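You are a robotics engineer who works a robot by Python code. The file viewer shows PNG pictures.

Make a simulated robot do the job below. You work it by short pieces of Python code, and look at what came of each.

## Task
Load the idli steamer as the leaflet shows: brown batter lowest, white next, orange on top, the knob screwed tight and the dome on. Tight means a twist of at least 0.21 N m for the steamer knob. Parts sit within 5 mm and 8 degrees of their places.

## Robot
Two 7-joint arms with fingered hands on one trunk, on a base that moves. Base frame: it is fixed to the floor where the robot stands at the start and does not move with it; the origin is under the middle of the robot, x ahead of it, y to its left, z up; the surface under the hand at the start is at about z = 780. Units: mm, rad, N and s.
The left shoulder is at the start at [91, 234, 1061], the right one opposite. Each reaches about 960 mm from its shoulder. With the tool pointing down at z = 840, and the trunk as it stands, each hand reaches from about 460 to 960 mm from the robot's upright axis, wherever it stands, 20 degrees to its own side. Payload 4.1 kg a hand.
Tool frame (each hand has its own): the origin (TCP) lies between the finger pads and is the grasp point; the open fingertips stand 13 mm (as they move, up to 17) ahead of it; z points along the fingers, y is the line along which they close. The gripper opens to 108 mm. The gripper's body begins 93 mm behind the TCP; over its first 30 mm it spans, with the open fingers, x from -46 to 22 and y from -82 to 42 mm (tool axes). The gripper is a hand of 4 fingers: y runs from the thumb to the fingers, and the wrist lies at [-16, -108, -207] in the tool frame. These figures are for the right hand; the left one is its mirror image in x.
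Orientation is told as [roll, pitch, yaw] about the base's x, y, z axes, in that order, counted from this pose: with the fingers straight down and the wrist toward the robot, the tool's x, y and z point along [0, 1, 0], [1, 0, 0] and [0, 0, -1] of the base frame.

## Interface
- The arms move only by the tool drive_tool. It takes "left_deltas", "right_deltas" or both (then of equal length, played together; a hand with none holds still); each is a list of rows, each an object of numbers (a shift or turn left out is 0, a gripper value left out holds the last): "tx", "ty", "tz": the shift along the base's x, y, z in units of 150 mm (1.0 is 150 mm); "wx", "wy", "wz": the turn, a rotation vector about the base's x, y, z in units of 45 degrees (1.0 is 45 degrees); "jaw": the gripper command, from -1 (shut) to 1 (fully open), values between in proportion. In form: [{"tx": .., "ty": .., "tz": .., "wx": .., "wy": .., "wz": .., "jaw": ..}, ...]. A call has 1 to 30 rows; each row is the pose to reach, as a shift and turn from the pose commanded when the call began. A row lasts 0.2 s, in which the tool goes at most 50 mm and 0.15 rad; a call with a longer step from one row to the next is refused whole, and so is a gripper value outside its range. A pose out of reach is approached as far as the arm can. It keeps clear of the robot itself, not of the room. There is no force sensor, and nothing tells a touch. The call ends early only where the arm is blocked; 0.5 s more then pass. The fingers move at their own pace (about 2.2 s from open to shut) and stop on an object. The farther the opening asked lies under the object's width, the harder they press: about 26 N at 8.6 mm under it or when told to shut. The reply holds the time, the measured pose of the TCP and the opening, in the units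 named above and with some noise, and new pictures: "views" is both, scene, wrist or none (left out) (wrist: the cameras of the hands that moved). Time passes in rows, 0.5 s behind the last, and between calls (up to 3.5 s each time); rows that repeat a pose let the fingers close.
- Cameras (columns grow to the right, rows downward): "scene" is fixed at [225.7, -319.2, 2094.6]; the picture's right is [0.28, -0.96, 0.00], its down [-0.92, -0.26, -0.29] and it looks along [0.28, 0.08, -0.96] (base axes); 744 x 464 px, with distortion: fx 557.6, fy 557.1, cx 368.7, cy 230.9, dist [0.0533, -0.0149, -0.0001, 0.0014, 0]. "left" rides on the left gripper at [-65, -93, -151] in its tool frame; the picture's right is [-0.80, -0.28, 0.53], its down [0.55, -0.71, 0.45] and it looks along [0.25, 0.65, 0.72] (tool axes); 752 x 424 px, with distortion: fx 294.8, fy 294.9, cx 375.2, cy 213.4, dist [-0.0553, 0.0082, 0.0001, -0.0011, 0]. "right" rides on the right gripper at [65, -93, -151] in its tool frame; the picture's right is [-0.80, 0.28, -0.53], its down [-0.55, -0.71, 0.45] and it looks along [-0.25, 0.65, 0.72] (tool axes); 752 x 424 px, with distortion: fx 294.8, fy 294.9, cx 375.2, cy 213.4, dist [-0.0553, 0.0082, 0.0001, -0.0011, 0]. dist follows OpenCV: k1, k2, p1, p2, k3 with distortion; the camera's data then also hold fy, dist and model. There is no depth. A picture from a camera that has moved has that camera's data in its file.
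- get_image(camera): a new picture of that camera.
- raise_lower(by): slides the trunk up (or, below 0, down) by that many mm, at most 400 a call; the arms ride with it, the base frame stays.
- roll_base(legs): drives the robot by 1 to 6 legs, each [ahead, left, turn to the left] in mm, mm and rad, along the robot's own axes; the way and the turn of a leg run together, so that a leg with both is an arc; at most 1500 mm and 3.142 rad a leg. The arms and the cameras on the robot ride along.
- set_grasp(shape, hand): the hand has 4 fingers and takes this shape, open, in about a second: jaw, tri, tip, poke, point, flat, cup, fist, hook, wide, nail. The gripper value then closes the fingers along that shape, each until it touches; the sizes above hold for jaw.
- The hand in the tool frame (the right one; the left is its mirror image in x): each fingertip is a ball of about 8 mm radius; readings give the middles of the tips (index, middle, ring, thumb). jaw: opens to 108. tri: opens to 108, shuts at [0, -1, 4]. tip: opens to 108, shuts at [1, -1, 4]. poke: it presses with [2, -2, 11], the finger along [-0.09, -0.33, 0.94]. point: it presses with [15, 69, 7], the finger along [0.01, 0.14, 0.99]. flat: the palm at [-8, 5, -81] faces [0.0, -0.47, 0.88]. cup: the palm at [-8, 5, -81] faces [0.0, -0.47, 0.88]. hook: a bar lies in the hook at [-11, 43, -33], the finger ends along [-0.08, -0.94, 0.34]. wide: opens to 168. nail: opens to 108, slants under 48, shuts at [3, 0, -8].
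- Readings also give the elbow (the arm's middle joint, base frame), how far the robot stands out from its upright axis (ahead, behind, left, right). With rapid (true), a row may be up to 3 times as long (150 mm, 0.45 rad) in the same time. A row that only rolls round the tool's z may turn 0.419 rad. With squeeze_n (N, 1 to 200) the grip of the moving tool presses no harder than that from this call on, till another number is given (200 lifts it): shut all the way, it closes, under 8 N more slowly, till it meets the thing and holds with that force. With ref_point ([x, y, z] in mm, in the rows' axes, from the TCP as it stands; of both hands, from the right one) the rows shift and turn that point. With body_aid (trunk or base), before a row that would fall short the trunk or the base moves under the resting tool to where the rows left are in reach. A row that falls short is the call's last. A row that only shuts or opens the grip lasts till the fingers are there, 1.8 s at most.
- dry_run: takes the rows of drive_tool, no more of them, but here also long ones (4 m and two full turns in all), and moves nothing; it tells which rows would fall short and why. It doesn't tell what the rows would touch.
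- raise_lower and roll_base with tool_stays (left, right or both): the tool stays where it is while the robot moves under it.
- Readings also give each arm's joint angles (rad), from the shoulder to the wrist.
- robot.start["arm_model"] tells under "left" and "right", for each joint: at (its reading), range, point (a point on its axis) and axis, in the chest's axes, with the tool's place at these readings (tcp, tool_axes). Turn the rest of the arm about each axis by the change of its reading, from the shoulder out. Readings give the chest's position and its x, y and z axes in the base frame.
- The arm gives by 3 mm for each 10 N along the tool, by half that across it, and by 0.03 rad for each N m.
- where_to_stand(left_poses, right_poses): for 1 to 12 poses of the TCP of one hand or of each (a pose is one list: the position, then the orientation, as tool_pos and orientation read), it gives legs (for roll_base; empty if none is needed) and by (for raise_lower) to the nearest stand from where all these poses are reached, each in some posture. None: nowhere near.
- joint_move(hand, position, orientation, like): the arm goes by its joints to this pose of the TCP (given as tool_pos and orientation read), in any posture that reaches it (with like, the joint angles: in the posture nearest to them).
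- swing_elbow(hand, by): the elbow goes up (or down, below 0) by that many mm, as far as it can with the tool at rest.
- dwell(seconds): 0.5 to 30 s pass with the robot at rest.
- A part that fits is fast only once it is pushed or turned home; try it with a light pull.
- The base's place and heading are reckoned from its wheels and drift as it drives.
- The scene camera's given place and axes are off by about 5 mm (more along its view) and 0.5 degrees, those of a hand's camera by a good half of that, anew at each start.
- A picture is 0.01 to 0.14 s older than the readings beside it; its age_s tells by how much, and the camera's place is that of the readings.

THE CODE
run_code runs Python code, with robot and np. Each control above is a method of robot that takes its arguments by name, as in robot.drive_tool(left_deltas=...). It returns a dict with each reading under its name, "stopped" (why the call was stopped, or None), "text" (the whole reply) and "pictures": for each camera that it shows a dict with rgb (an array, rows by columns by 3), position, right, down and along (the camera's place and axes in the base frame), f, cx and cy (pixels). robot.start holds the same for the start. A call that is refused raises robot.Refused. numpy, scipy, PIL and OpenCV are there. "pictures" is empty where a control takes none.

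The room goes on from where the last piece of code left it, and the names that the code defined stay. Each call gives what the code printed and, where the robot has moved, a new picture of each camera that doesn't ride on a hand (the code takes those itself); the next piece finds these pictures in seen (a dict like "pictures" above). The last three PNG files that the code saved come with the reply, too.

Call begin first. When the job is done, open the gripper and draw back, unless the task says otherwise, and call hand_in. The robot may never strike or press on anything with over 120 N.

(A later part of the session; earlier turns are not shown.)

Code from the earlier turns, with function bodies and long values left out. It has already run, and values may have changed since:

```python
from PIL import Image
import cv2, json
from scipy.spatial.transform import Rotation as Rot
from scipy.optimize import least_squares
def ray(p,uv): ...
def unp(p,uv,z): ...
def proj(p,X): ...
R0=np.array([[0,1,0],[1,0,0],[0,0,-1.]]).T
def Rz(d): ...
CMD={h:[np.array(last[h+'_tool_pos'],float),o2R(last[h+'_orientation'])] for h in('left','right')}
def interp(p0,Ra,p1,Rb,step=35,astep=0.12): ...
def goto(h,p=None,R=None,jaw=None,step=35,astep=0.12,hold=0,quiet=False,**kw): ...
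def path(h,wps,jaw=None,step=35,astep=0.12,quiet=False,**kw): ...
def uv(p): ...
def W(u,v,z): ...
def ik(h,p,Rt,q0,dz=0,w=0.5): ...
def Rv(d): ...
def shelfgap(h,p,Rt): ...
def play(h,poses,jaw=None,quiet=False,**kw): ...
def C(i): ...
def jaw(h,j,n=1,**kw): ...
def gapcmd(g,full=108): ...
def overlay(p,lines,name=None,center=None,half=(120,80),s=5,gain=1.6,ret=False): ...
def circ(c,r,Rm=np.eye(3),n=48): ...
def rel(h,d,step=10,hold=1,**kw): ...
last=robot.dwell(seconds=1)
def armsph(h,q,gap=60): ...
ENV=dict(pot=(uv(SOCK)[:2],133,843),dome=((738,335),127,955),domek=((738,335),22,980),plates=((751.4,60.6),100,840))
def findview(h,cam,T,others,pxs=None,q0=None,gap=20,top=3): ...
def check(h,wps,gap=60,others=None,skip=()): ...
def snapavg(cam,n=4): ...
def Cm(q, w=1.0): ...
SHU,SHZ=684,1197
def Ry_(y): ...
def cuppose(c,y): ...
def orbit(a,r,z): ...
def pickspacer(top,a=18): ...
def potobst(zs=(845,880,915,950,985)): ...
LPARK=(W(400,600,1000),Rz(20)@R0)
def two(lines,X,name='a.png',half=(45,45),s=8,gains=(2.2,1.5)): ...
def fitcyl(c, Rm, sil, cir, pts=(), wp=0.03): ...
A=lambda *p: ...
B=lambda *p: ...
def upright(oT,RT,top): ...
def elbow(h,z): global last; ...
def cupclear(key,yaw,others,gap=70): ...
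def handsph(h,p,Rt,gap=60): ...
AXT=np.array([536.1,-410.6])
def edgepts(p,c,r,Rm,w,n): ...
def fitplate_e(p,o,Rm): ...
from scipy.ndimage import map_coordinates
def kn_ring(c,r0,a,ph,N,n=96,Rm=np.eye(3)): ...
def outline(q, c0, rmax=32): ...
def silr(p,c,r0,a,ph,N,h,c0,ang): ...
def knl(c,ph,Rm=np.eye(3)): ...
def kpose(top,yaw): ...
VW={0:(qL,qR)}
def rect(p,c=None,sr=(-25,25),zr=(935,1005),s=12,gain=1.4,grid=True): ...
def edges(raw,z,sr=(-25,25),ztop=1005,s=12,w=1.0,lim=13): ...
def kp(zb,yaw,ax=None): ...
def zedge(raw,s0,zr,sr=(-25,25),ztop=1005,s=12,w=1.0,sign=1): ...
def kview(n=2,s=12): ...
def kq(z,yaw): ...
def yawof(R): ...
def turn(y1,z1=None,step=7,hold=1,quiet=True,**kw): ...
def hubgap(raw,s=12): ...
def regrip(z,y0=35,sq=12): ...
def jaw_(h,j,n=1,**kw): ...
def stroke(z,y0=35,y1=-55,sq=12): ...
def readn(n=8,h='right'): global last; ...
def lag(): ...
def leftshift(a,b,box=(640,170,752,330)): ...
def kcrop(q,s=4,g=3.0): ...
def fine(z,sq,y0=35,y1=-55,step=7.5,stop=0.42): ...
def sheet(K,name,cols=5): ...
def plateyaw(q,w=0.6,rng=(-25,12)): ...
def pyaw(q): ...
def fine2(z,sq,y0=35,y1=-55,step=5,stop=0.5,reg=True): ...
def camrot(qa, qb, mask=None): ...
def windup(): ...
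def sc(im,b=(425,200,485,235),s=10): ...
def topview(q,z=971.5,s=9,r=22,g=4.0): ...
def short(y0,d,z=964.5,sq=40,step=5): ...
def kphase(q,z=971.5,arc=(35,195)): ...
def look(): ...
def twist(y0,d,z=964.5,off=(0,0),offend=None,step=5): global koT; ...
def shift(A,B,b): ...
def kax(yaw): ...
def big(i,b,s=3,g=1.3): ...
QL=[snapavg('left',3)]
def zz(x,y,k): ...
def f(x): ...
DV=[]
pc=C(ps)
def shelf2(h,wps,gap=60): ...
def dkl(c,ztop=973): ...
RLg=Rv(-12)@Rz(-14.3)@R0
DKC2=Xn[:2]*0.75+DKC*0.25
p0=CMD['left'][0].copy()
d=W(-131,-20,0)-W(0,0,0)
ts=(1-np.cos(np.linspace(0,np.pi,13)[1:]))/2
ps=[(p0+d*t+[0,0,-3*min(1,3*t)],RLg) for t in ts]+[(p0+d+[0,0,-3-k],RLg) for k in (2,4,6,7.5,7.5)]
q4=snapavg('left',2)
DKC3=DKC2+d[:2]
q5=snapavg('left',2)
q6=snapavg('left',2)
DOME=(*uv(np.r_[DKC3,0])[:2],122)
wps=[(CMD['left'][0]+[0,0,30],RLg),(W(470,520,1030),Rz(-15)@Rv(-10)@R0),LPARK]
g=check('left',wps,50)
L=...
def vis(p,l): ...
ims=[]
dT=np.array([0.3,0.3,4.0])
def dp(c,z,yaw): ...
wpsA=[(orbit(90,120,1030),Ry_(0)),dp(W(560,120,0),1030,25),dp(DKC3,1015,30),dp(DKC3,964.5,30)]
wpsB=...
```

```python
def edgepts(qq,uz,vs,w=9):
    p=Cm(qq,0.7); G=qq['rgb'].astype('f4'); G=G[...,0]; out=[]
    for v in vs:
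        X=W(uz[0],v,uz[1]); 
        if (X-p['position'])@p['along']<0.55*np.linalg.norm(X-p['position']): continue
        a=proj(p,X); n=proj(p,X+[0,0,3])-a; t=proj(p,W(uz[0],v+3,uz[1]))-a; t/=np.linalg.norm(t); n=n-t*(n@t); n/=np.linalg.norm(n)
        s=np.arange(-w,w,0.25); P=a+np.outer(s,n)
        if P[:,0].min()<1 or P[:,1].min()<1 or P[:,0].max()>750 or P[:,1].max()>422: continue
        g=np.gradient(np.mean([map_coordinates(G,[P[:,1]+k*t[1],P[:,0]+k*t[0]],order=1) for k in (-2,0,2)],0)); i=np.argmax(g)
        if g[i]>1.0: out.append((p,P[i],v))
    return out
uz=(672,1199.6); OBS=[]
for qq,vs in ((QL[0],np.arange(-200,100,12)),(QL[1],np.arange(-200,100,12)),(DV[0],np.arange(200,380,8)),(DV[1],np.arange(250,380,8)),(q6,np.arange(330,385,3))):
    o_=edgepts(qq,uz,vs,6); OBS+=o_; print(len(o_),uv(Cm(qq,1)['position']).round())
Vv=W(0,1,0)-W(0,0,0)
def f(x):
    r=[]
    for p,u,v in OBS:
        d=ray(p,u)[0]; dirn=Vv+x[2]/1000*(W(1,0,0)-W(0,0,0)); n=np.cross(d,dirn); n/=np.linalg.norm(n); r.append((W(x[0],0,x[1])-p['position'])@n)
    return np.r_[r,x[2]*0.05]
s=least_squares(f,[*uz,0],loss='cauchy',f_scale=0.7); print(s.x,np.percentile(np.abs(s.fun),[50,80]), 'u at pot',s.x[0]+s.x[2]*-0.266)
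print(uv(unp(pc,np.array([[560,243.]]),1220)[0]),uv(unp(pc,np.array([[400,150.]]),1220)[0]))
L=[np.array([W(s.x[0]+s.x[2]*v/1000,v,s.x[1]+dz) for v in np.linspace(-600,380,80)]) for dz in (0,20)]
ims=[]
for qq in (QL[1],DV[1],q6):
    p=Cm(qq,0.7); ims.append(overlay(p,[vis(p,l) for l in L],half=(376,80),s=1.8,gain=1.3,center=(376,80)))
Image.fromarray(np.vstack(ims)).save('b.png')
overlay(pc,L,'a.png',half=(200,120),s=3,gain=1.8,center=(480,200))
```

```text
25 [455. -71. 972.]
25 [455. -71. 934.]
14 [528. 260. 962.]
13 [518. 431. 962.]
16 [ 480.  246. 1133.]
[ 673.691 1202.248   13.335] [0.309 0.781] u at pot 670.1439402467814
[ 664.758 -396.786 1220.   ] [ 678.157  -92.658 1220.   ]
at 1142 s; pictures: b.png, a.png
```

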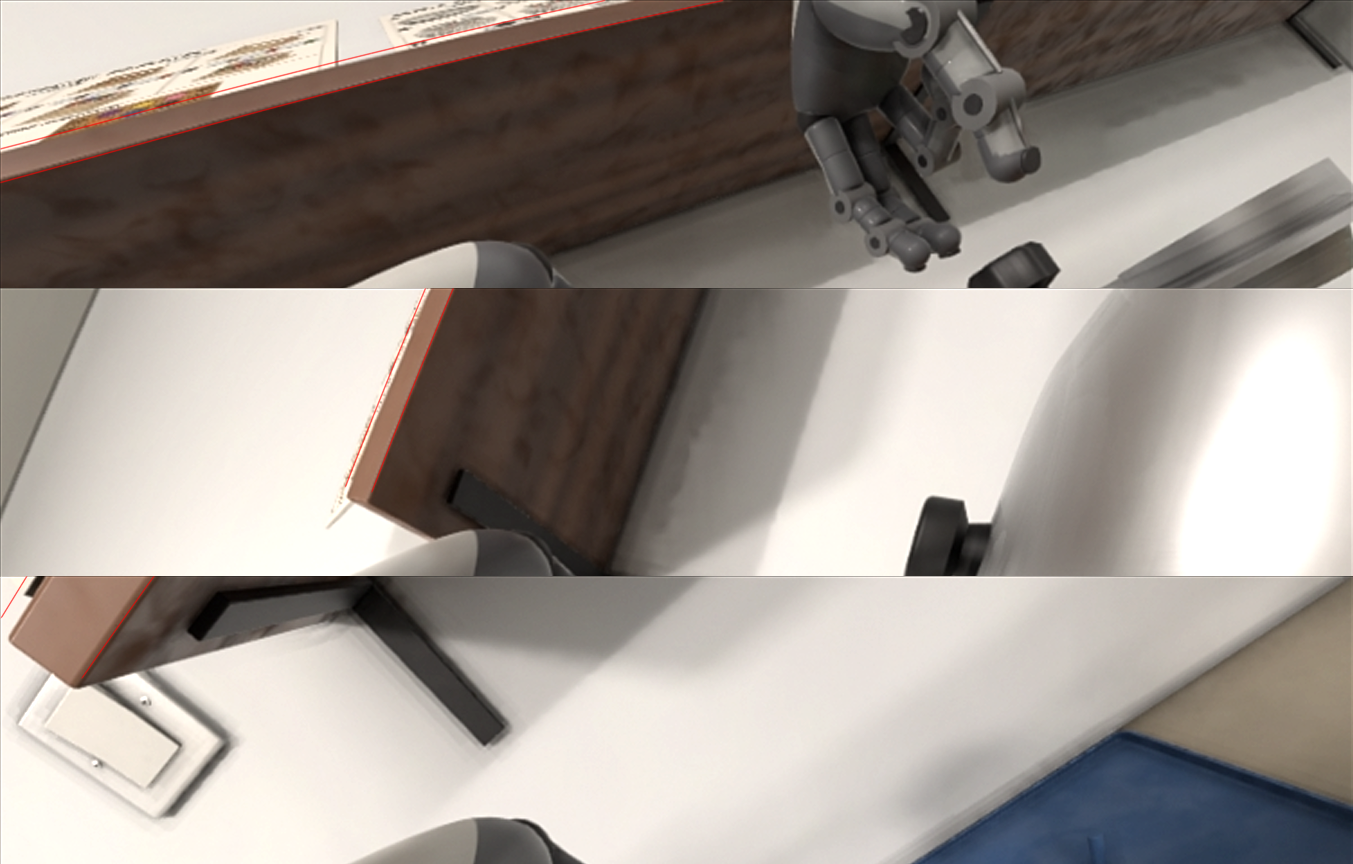

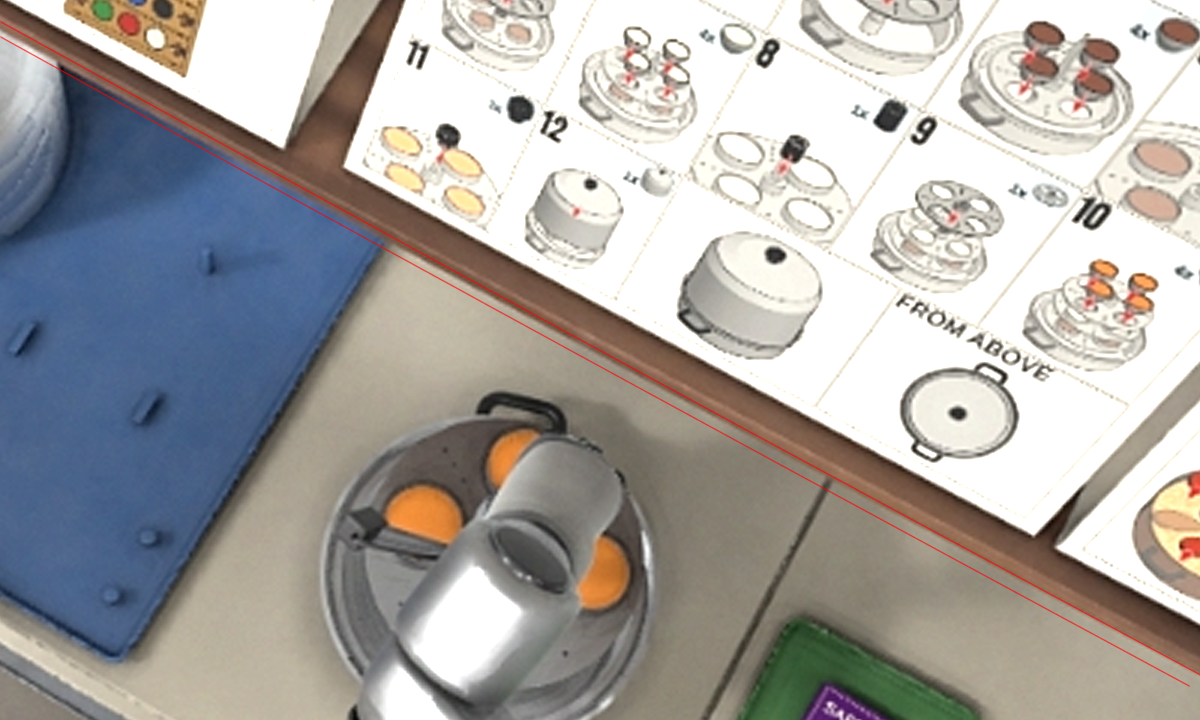

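```python
SHU,SHZ=670,1201
FH=[([9,22,4],9),([-10,22,4],9),([7,34,-9],9),([-12,35,-9],9),([5,43,-37],10),([-15,45,-37],10),([2,39,-60],11),([-18,40,-60],11),([0,34,-85],12),([-20,34,-85],12),([-38,30,-82],13),([-32,24,-38],11),([-12,10,-100],30),([-12,-30,-115],38),([-16,-75,-163],52),([-16,-108,-207],66),([65,-93,-151],26),([10,-40,-60],20)]
shelfgap_old=shelfgap
def shelfgap(h,p,Rt):
    if h!='right' or last['right_finger_gap']>40: 
        return shelfgap_old(h,p+W(10,0,-11)-W(0,0,0),Rt)
    return min(np.hypot(max(0,SHU-a[0]),max(0,SHZ-a[2]))-r for a,r in ((uv(p+Rt@np.array(c,float)),r) for c,r in FH))
def fg(p,Rt): return min(np.hypot(max(0,SHU-a[0]),max(0,SHZ-a[2]))-r for a,r in ((uv(p+Rt@np.array(c,float)),r) for c,r in FH))
VP=uv(np.r_[AXT,0])[1]
for YD in (-14,-35,-50,-60):
    wpsB=[dp(DKC3,1000,30),dp(W(575,260,0),1030,25),dp(W(565,100,0),1172,0),dp(W(580,-100,0),1172,YD*0.7),dp(W(595,VP,0),1172,YD),dp(W(603,VP,0),1138,YD),dp(W(613,VP,0),1122,YD),dp(W(616,VP,0),1095,YD),dp(AXT,1070,YD),dp(AXT,1014,YD)]
    print(YD,[int(fg(*w)) for w in wpsB]); shelf2('right',wpsA+wpsB[:5]); shelf2('right',wpsA+wpsB)
```

```text
-14 [59, 76, 47, 34, 20, 16, 11, 14, 20, 65]
shelf 73 -3 margin 0.19 [ 1.6   1.77 -1.36  2.23  1.35 -1.23  1.14] {'elbow': array([ 247., -526., 1341.]), 'fore': array([ 325., -450., 1350.]), 'foreend': array([ 439., -256., 1343.]), 'wrist': array([ 487., -283., 1379.])} every row is in reach
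shelf 73 -3 margin 0.19 [ 1.3   1.68 -1.53  2.22  0.92 -0.97  1.37] {'elbow': array([ 280., -522., 1300.]), 'fore': array([ 357., -452., 1263.]), 'foreend': array([ 461., -270., 1182.]), 'wrist': array([ 512., -283., 1221.])} every row is in reach
-35 [59, 76, 47, 37, 23, 19, 13, 18, 24, 67]
shelf 73 1 margin 0.19 [ 1.65  1.69 -1.4   2.25  1.28 -1.49  1.54] {'elbow': array([ 274., -510., 1345.]), 'fore': array([ 346., -426., 1351.]), 'foreend': array([ 440., -223., 1340.]), 'wrist': array([ 488., -243., 1379.])} every row is in reach
shelf 73 1 margin 0.19 [ 1.37  1.6  -1.57  2.23  0.91 -1.25  1.75] {'elbow': array([ 307., -505., 1297.]), 'fore': array([ 376., -427., 1261.]), 'foreend': array([ 462., -235., 1182.]), 'wrist': array([ 514., -243., 1221.])} every row is in reach
-50 [59, 76, 47, 38, 27, 23, 17, 22, 27, 68]
shelf 73 7 margin 0.19 [ 1.69  1.62 -1.44  2.23  1.3  -1.67  1.8 ] {'elbow': array([ 297., -494., 1350.]), 'fore': array([ 364., -406., 1354.]), 'foreend': array([ 447., -198., 1341.]), 'wrist': array([ 497., -216., 1379.])} every row is in reach
shelf 73 7 margin 0.19 [ 1.42  1.52 -1.59  2.21  0.98 -1.44  1.99] {'elbow': array([ 329., -488., 1297.]), 'fore': array([ 394., -406., 1262.]), 'foreend': array([ 469., -209., 1185.]), 'wrist': array([ 523., -216., 1221.])} every row is in reach
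-60 [59, 76, 47, 40, 31, 27, 21, 25, 29, 50]
shelf 73 13 margin 0.19 [ 1.72  1.57 -1.46  2.2   1.34 -1.77  1.97] {'elbow': array([ 312., -481., 1353.]), 'fore': array([ 377., -392., 1358.]), 'foreend': array([ 456., -183., 1343.]), 'wrist': array([ 507., -199., 1379.])} every row is in reach
shelf 73 13 margin 0.19 [ 1.45  1.48 -1.61  2.19  1.05 -1.55  2.14] {'elbow': array([ 344., -475., 1298.]), 'fore': array([ 407., -392., 1264.]), 'foreend': array([ 478., -192., 1188.]), 'wrist': array([ 533., -199., 1221.])} every row is in reach
at 1142 s; pictures: scene
```

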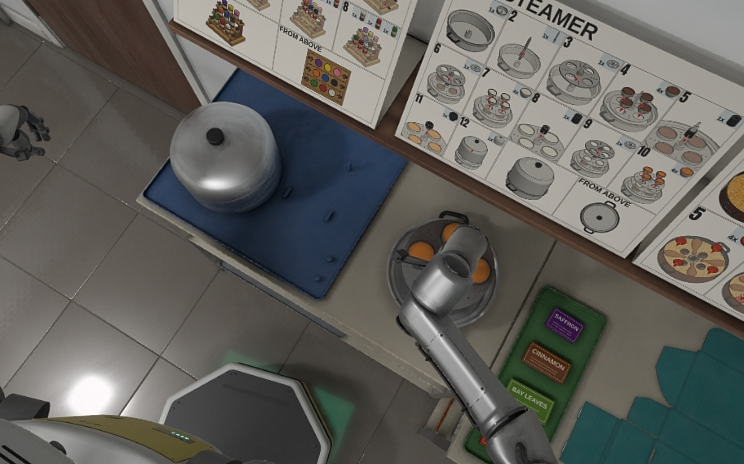

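```python
wps=wpsA[:3]+[dp(DKC3,997,30)]
g=check('right',wps[:3],56)
if min(g)>5:
    path('right',wps+[wps[-1]]*3,step=30,jaw=gapcmd(56))
    q=snapavg('right',3); overlay(Cm(q,0.6),dkl(DKC3,972),'a.png',half=(55,55),s=7,gain=2.2); print(last['right_joint angles'],last['right_elbow'])
    Image.fromarray(np.clip(q['rgb']*1.4,0,255).astype('u1')).save('b.png')
```

```text
env gap 26 rod, other arm 197 | every row is in reach
right t=1148 pos [666.5 155.2 996.3] err [ 0.794  2.036 -0.7  ] rot err deg [-0.071 -0.107 -0.149] gap 53.5 stopped None
[1.611, 0.421, -1.51, 1.491, 1.077, -0.967, 1.094] [421.2, -222.4, 1243.2]
at 1148 s; pictures: scene, a.png, b.png
```

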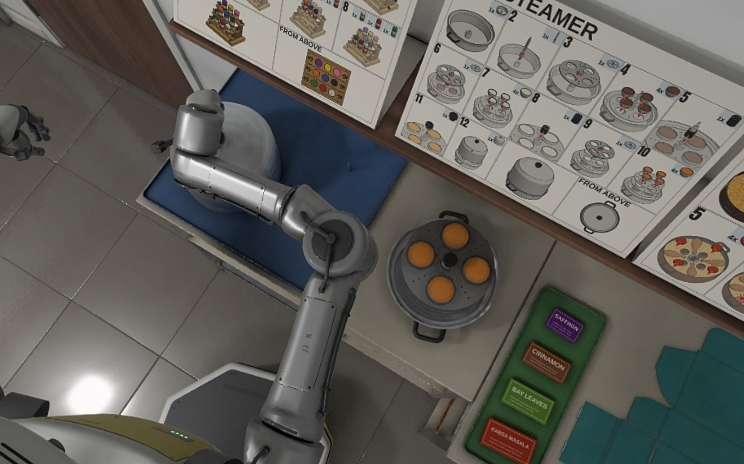

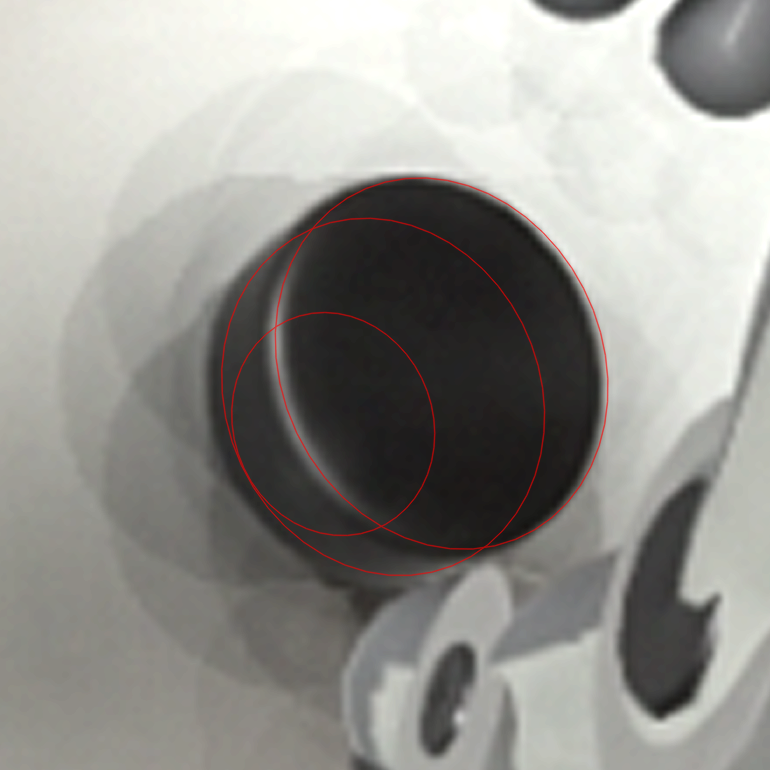

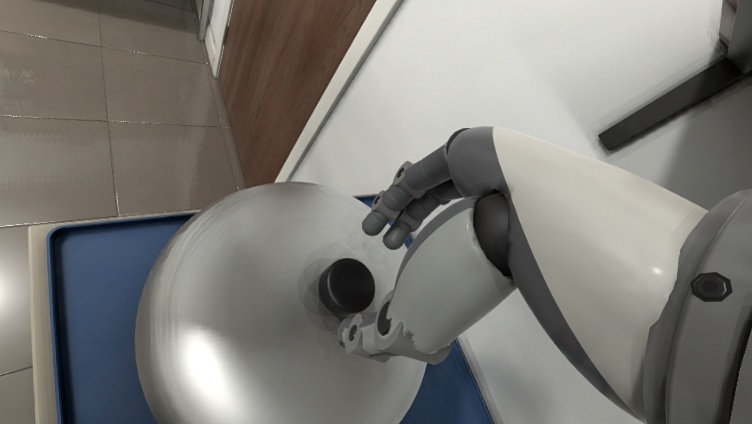

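```python
p=Cm(q,0.6); u0=proj(p,np.r_[DKC3,971]); Xn=unp(p,np.array([u0+[-1.1,0.1]]),971)[0]; print(Xn,DKC3)
DKC4=Xn[:2]*0.8+DKC3*0.2+[-0.2,-0.5]
pg,Rg=dp(DKC4,963.5,30)
goto('right',pg+[0,0,20],Rg,step=6,jaw=gapcmd(50),hold=1,quiet=True); goto('right',pg,Rg,step=5,hold=2)
qd0=snapavg('right',3)
jaw('right',-1,3,squeeze_n=24)
qd1=snapavg('right',3)
rel('right',[0,0,25],step=4,hold=4)
qd2=snapavg('right',3); print(last['right_finger_gap'],last['right_fingertips'])
Image.fromarray(np.hstack([overlay(Cm(k,0.6),dkl(DKC4,972+dz),half=(45,45),s=5,gain=2.2) for k,dz in ((qd0,0),(qd1,0),(qd2,25))])).save('a.png')
Image.fromarray(np.clip(np.vstack([qd1['rgb'],qd2['rgb']])*1.4,0,255).astype('u1')).save('b.png')
```

```text
[665.04  153.949 971.   ] [665.816 153.573]
right t=1151 pos [665.4 154.  963.1] err [ 0.515  1.036 -0.4  ] rot err deg [-0.071 -0.107 -0.149] gap 49.9 stopped None
right jaw -1 gap 28.0 [[10.4, 22.9, 4.1], [-8.1, 23.2, 4.3], [-27.5, -5.7, -67.8], [-1.1, -22.3, 3.3]]
right t=1156 pos [664.7 154.  987.5] err [-0.185  1.036 -1.   ] rot err deg [-0.071 -0.107 -0.149] gap 27.4 stopped None
27.4 [[10.4, 22.9, 4.1], [-8.1, 23.2, 4.3], [-27.6, -5.1, -71.1], [-1.1, -22.3, 3.3]]
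at 1156 s; pictures: scene, a.png, b.png
```

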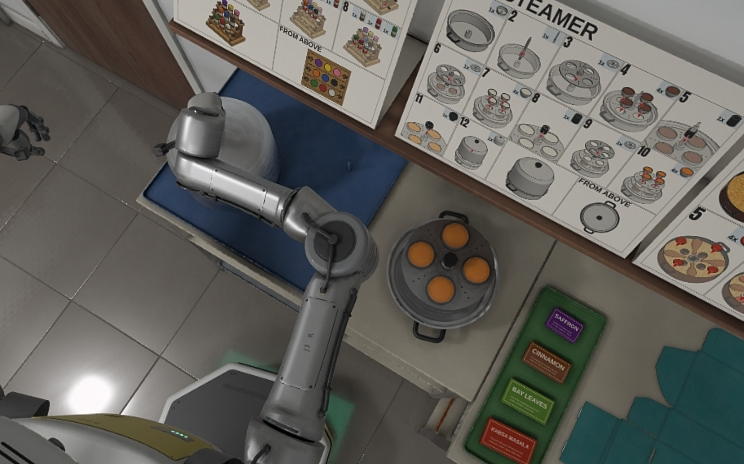

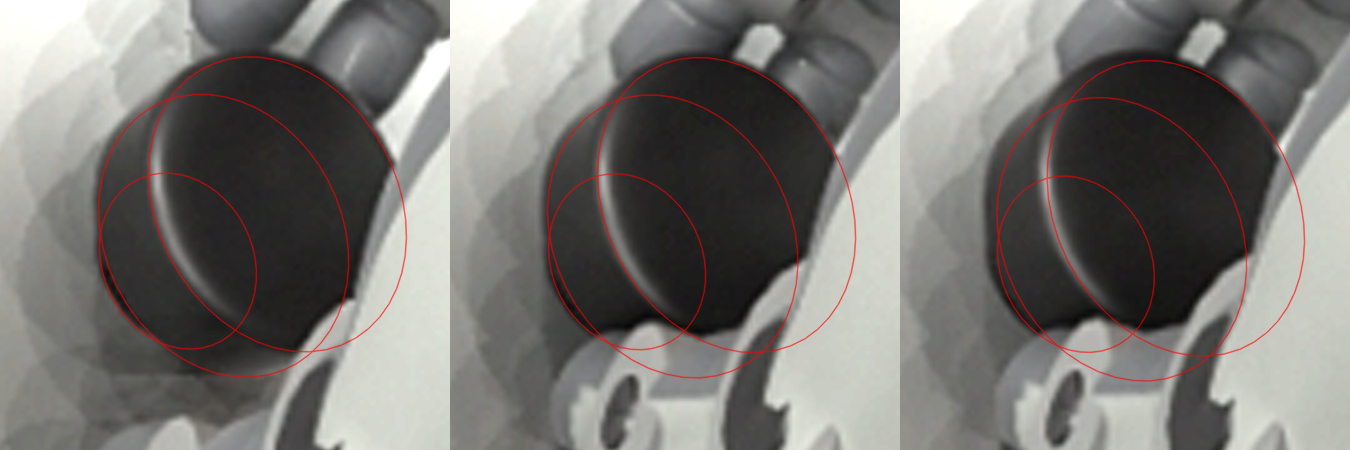

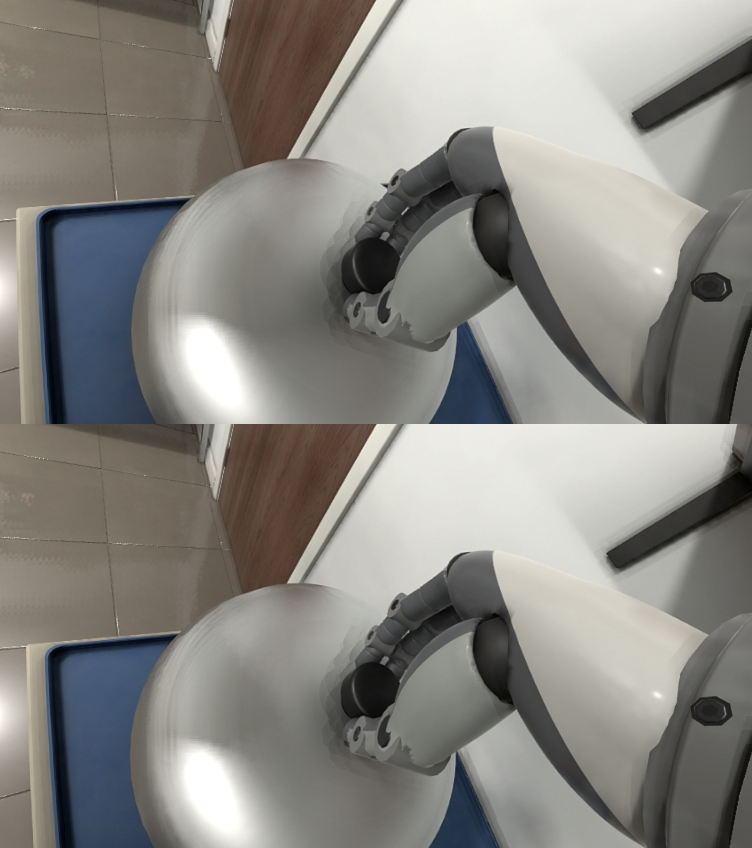

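```python
def smooth(h,wps,vmax=22,amax=0.06,hold=2,**kw):
    p0,Ra=CMD[h]; P=[(p0,Ra)]
    for p,Rt in wps: P+=interp(P[-1][0],P[-1][1],np.array(p,float),Rt,2,0.006)
    c=np.r_[0,np.cumsum([max(np.linalg.norm(b[0]-a[0])/vmax,Rot.from_matrix(b[1]@a[1].T).magnitude()/amax) for a,b in zip(P[:-1],P[1:])])]
    n=max(3,int(np.ceil(c[-1]*np.pi/2))); ts=(1-np.cos(np.linspace(0,np.pi,n+1)[1:]))/2*c[-1]
    ps=[P[min(len(P)-1,np.searchsorted(c,t-1e-9))] for t in ts]; ps[-1]=P[-1]
    return play(h,ps+[ps[-1]]*hold,**kw)
def outl(q):
    # the dome's outline in the right camera: left edge at three rows and top edge at two columns
    G=q['rgb'].astype(float); B=G.mean(2); o=[]
    for y in (290,330,380):
        r=np.abs(np.gradient(cv2.GaussianBlur(G[y-1:y+2,115:160].mean(0)[None],(0,0),0.7)[0],axis=0)).sum(1); o.append(115+int(np.argmax(r)))
    for x in (270,300):
        r=np.abs(np.gradient(cv2.GaussianBlur(G[150:175,x-1:x+2].mean(1)[None],(0,0),0.7)[0],axis=0)).sum(1); o.append(150+int(np.argmax(r)))
    return o
wps=[dp(W(585,270,0),1020,26),dp(W(568,180,0),1110,14),dp(W(565,100,0),1172,0)]
if shelf2('right',wps):
    smooth('right',wps,vmax=26)
    qd3=snapavg('right',3); print(last['right_finger_gap'],last['right_fingertips'],last['right_joint angles'],last['right_elbow'])
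    print(outl(qd1),outl(qd2),outl(qd3))
    Image.fromarray(np.hstack([kcrop(k,6,2.2) for k in (qd1,qd2,qd3)])).save('a.png')
    Image.fromarray(np.clip(qd3['rgb']*1.4,0,255).astype('u1')).save('b.png')
```

```text
shelf 81 45 margin 0.42 [ 1.79  0.96 -1.36  2.09  1.27 -1.45  1.56] {'elbow': array([ 440., -285., 1360.]), 'fore': array([ 451., -176., 1361.]), 'foreend': array([ 413.,   45., 1340.]), 'wrist': array([ 464.,   57., 1379.])} every row is in reach
right t=1160 pos [ 572.1  -42.  1171.9] err [ 0.206  0.953 -0.1  ] rot err deg [-0.172  0.057  0.115] gap 27.1 stopped None
27.1 [[9.6, 23.8, 4.2], [-8.1, 23.2, 4.3], [-27.6, -5.1, -71.1], [-1.1, -22.3, 3.3]] [1.796, 0.949, -1.356, 2.094, 1.279, -1.454, 1.569] [353.7, -385.5, 1361.3]
[136, 131, 138, 161, 157] [134, 130, 136, 162, 158] [136, 131, 137, 164, 161]
at 1160 s; pictures: scene, a.png, b.png
```

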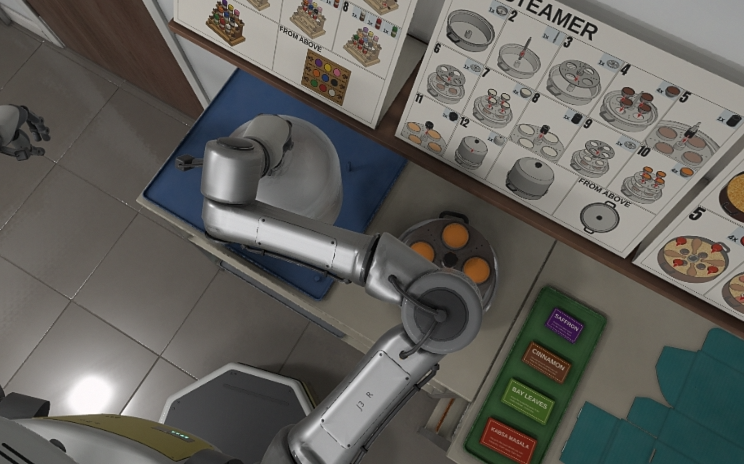

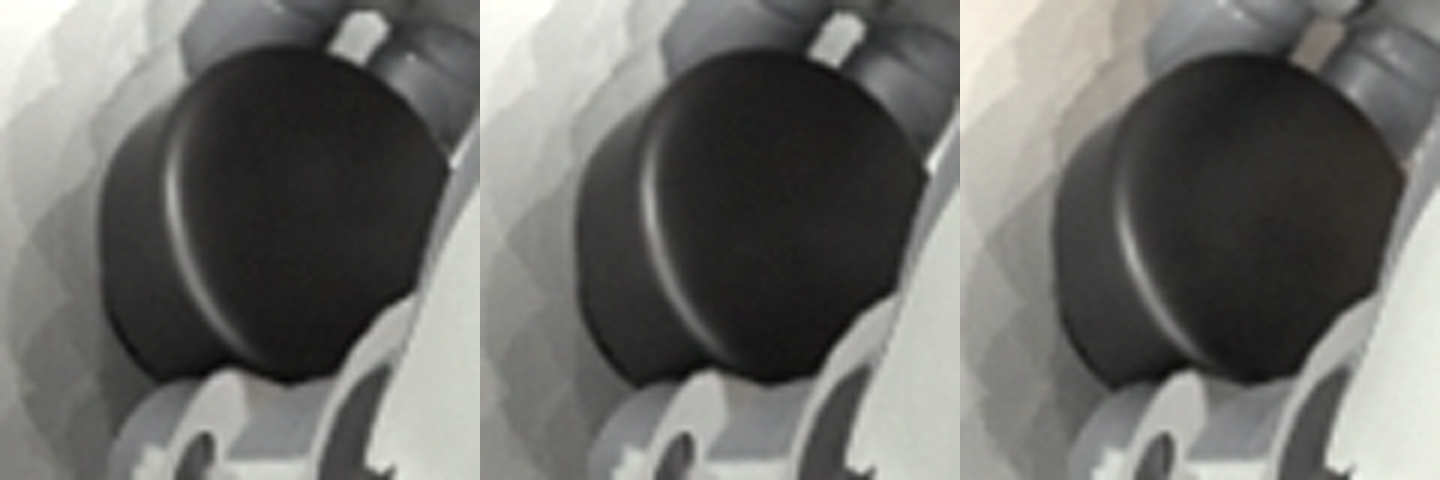

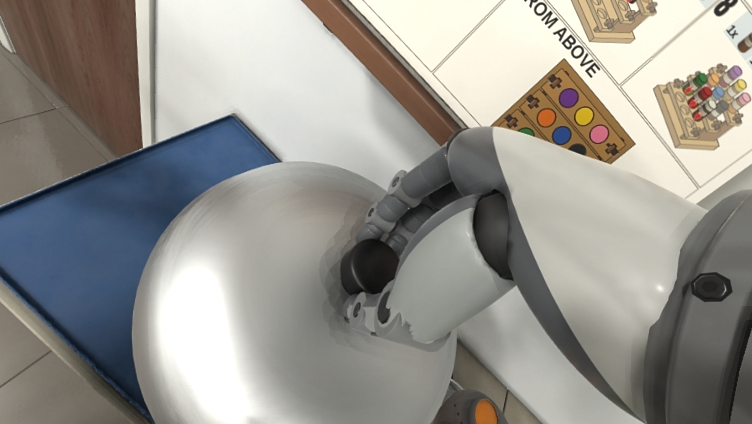

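```python
YD=-52
wps=[dp(W(578,-80,0),1172,-30),dp(W(594,-220,0),1172,-48),dp(W(598,VP-1,0),1172,YD),dp(W(607,VP-1,0),1140,YD)]
ENV['dome']=((607,VP),135,1135); ENV['domek']=((607,VP),60,1300)
qf,_=ik('right',*wps[-1],np.array(last['right_joint angles'])); OR=armsph('right',qf,30)
out=findview('left',W(450,10,905),np.r_[AXT,880],OR,pxs=[(560,200),(560,260),(590,220),(560,150)],q0=np.array([0.843,0.098,-1.082,1.278,-1.255,-0.429,2.066]))
ov=out[0]
if shelf2('right',wps):
    smooth('right',wps,vmax=28,amax=0.07,squeeze_n=200)
    wl=[(W(470,330,1010),Rz(-10)@Rv(-20)@R0),(W(540,90,990),ov[6]),(ov[5],ov[6])]
    g=check('left',wl,20)
    if min(g)>15: path('left',wl+[wl[-1]]*2,step=45,astep=0.145)
    a=snapavg('left',2); qd4=snapavg('right',2); print(outl(qd4),last['right_finger_gap'])
    Image.fromarray(np.hstack([kcrop(k,6,2.2) for k in (qd1,qd3,qd4)])).save('a.png')
    c=CMD['right'][0]; L=[circ(np.r_[AXT,841.5],129.5,n=120),circ(c-[0,0,181],119.5,n=120)]
    overlay(Cm(a,0.7),L,'b.png',half=(190,212),s=2.8,gain=1.3,center=(562,212))
```

```text
gap 46 margin 0.45 turn 89 (560, 150) [626.834 -54.279 888.478] [  2.058 -52.546 -56.242] [ 0.944  0.296 -1.281  1.223 -1.533 -0.287  2.55 ]
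gap 43 margin 0.71 turn 102 (560, 150) [623.98  -59.68  928.469] [ 35.405 -53.278 -84.671] [ 0.989  0.317 -1.306  1.288 -1.58  -0.362  2.296]
gap 37 margin 0.56 turn 148 (590, 220) [ 438.417 -177.688  922.725] [ 124.254   50.069 -135.811] [ 1.209  0.272 -1.58   1.554 -2.3   -0.137  0.92 ]
shelf 103 20 margin 0.25 [ 1.64  1.6  -1.48  2.22  1.24 -1.63  1.86] {'elbow': array([ 306., -489., 1342.]), 'fore': array([ 375., -403., 1337.]), 'foreend': array([ 460., -197., 1309.]), 'wrist': array([ 511., -213., 1347.])} every row is in reach
right t=1167 pos [ 520.8 -406.1 1139.5] err [-1.156  1.982 -0.5  ] rot err deg [-0.1   -0.151 -0.082] gap 26.6 stopped None
env gap 36 box1, other arm 262 | every row is in reach
left t=1172 pos [ 592.7 -208.5  888.9] err [-1.305 -1.075  0.422] rot err deg [ 0.054  0.033 -0.018] gap 15.5 stopped None
[135, 130, 153, 163, 160] 26.7
at 1172 s; pictures: scene, a.png, b.png
```

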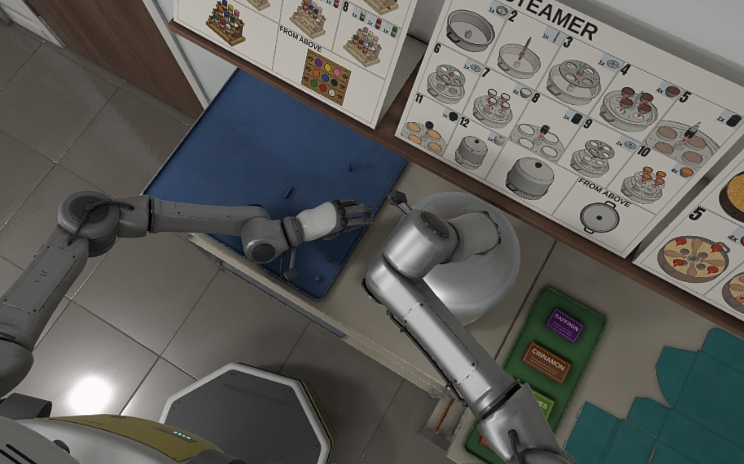

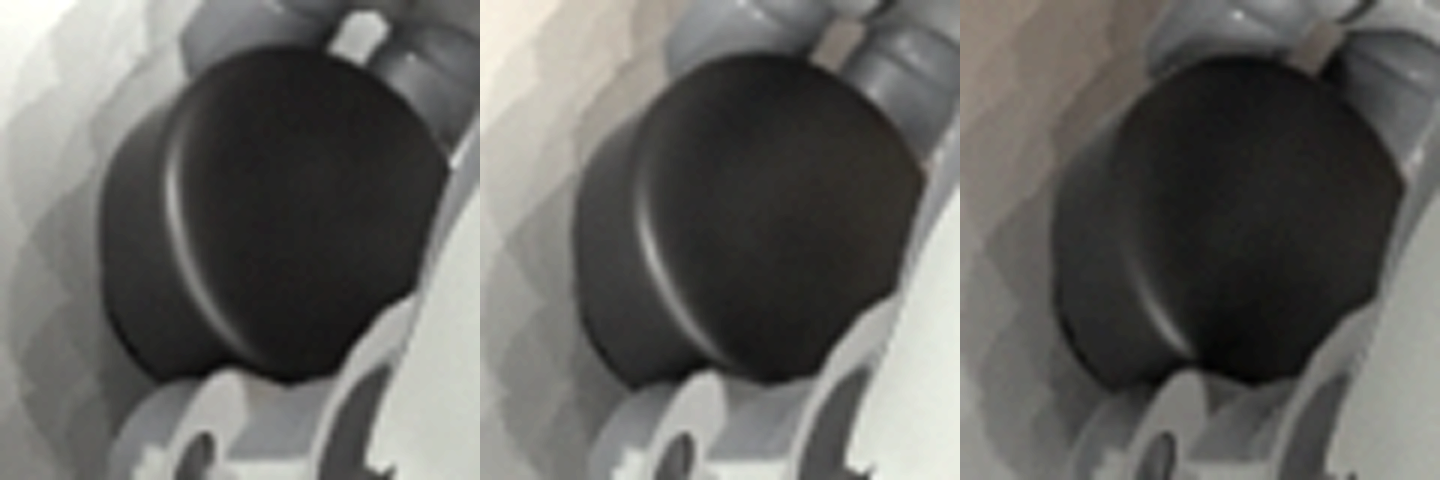

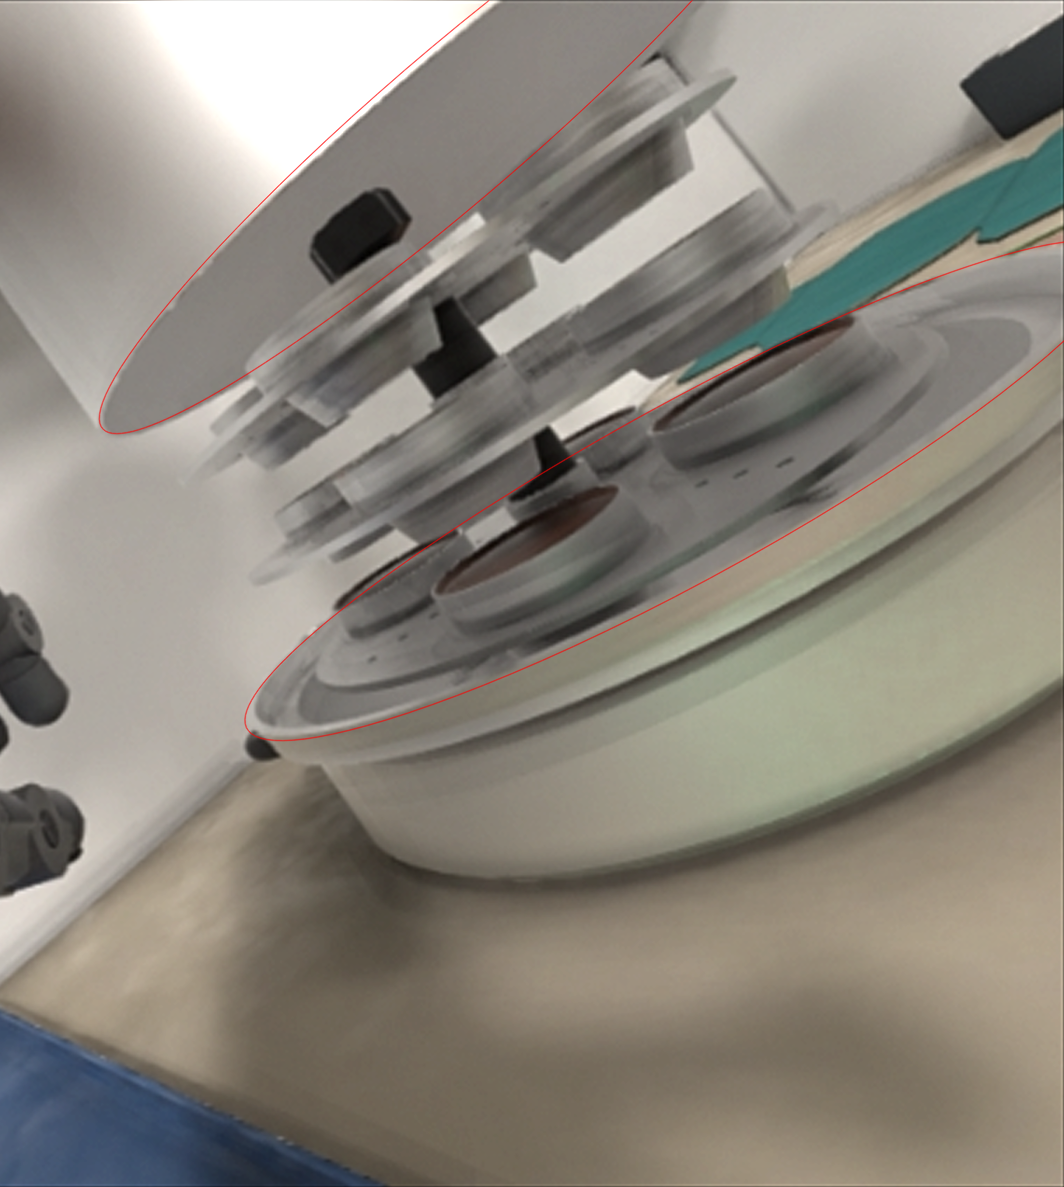

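```python
wps=[dp(W(615,VP-1,0),1124,YD),dp(W(617,VP-1,0),1095,YD),dp(AXT+[0,-0.8],1072,YD),dp(AXT+[0,-0.8],1032,YD)]
if shelf2('right',wps):
    smooth('right',wps,vmax=9,hold=3)
    a=snapavg('left',3); qd5=snapavg('right',2); print(outl(qd5),last['right_finger_gap'])
    c=CMD['right'][0]; L=[circ(np.r_[AXT,841.5],129.5,n=120),circ(np.r_[AXT,841.5],125.5,n=120),circ(c-[0,0,181],119.5,n=120)]
    overlay(Cm(a,0.7),L,'b.png',half=(160,130),s=4.4,gain=1.2,center=(595,160))
    Image.fromarray(a['rgb']).save('a.png')
```

```text
shelf 89 16 margin 0.30 [ 1.47  1.53 -1.59  2.22  1.03 -1.49  2.  ] {'elbow': array([ 331., -488., 1304.]), 'fore': array([ 396., -405., 1274.]), 'foreend': array([ 471., -205., 1203.]), 'wrist': array([ 525., -213., 1239.])} every row is in reach
right t=1178 pos [ 535.9 -410.3 1031.1] err [ 0.221  1.048 -0.9  ] rot err deg [-0.07   0.09  -0.139] gap 26.3 stopped None
[135, 130, 136, 164, 166] 26.3
at 1178 s; pictures: scene, b.png, a.png
```

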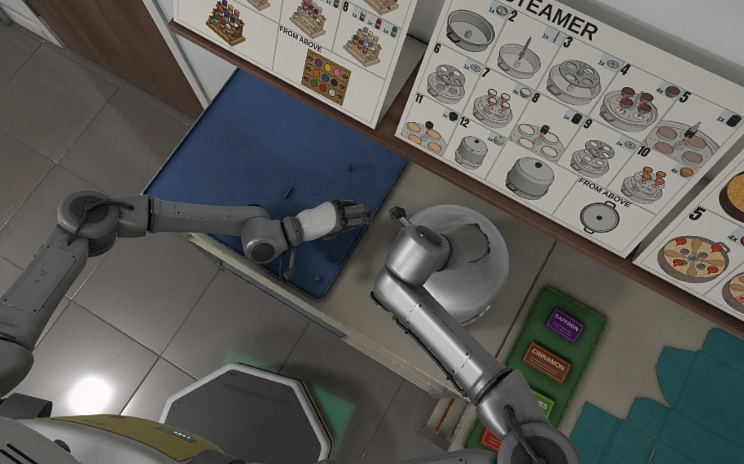

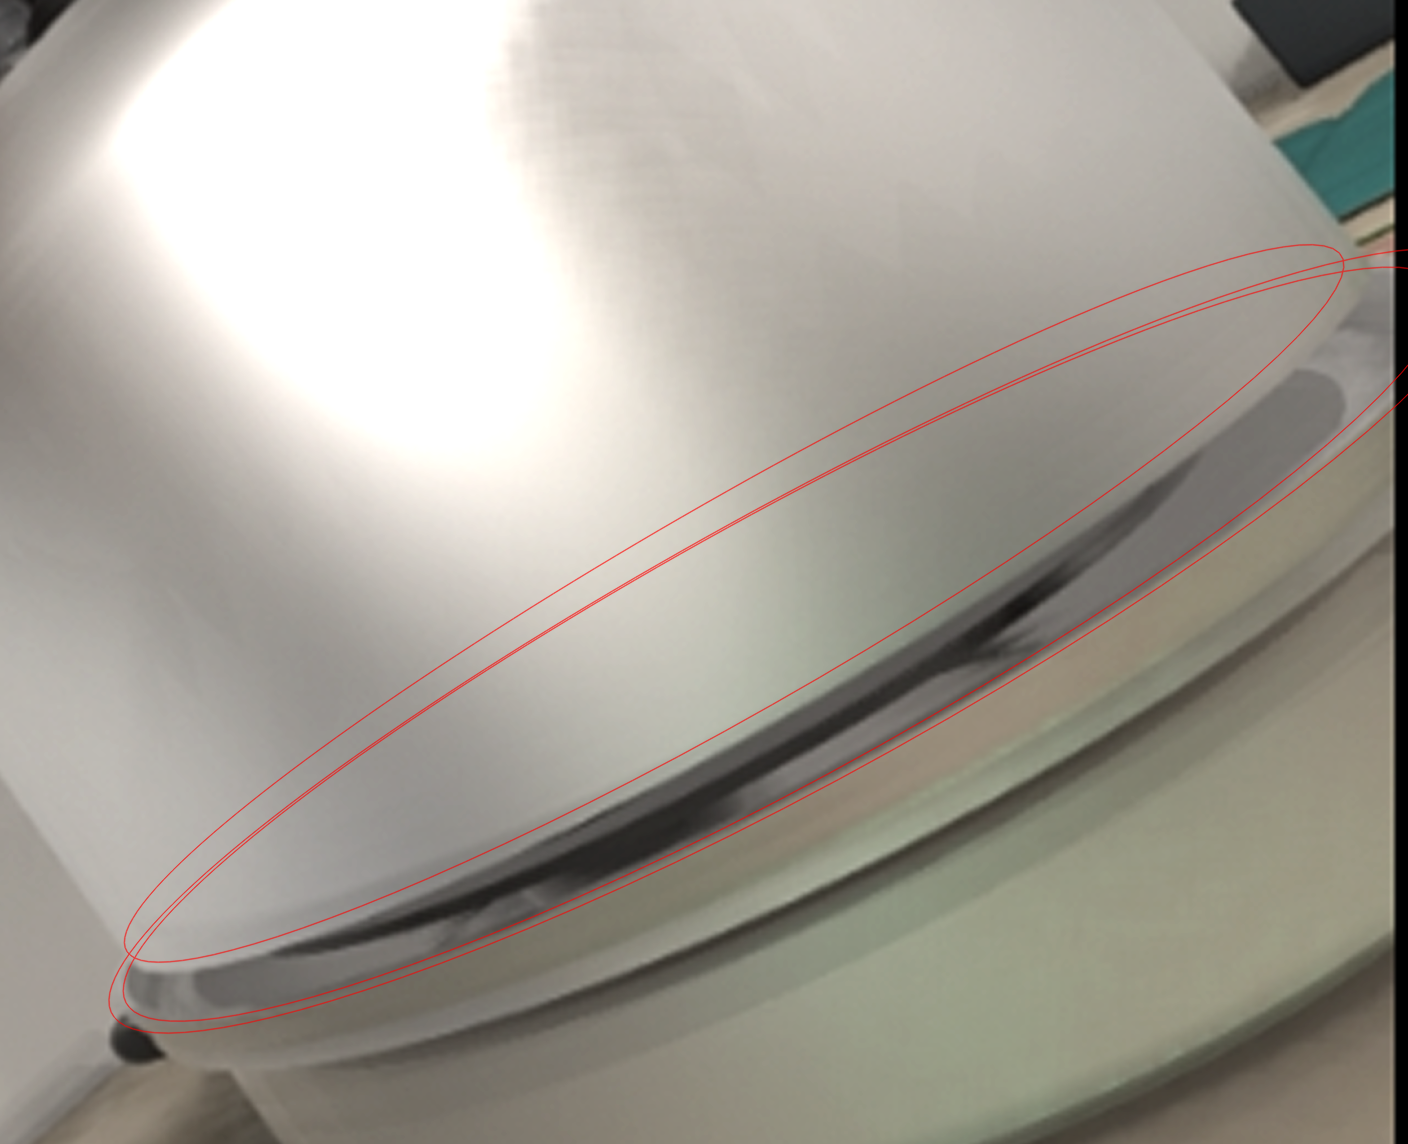

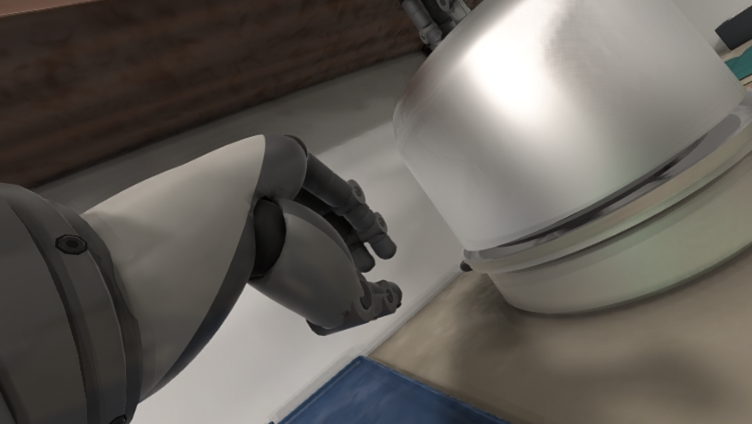

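```python
pa=Cm(a,0.7)
def z2(x,y): return np.array([435+(x-1.7)/4.4,30+(y-1.7)/4.4])
rim=[z2(*t) for t in ((140,966),(185,971),(280,950),(500,868),(700,770),(900,662),(1100,528),(1250,410),(1330,335),(1365,280))]
sil=[z2(*t) for t in ((0,770),(60,855),(122,942),(1245,108),(1290,163),(1335,220))]+[np.array([409,168.])]
K0=np.r_[CMD['right'][0][:2]+(CMD['right'][1]@dT)[:2]+[0.2,0.8],CMD['right'][0][2]-4]
def f(x):
    Rm=Rot.from_rotvec([np.radians(x[0]),np.radians(x[1]),0]).as_matrix(); ax=Rm[:,2]; c=K0+np.r_[x[4:6],0]-ax*x[2]; r=[]
    P=circ(c,x[3],Rm,3000)-pa['position']
    for u in rim:
        d=ray(pa,u)[0]; Pn=P[P@d<np.linalg.norm(c-pa['position'])*0.97]; r.append(np.linalg.norm(Pn-np.outer(Pn@d,d),axis=1).min())
    for u in sil:
        d=ray(pa,u)[0]; n=np.cross(d,ax); n/=np.linalg.norm(n); r.append(abs((pa['position']-c)@n)-x[3])
    return np.r_[r,x[:2]*0.4,x[4:6]*0.7]
s=least_squares(f,[0,0,180,120.5,0,0],jac=lambda x: np.array([(f(x+e)-f(x-e))/0.2 for e in np.eye(6)*0.1]).T); x=s.x
Rm=Rot.from_rotvec([np.radians(x[0]),np.radians(x[1]),0]).as_matrix(); c=K0+np.r_[x[4:6],0]-Rm[:,2]*x[2]
print(x.round(2),s.fun.round(1),'rim centre',c,c[:2]-AXT)
overlay(pa,[circ(c,x[3],Rm,200)],'b.png',half=(160,130),s=4.4,gain=1.2,center=(595,160))
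```

```text
[ -0.4    0.12 179.24 120.28  -1.21  -0.32] [ 0.2  0.3  0.5  0.   0.1  0.6  0.2  0.1  0.   0.1  0.   0.1  0.1  0.2  0.2  0.  -0.5 -0.2  0.  -0.8 -0.2] rim centre [ 534.731 -412.177  848.766] [-1.369 -1.577]
at 1178 s; pictures: b.png
```

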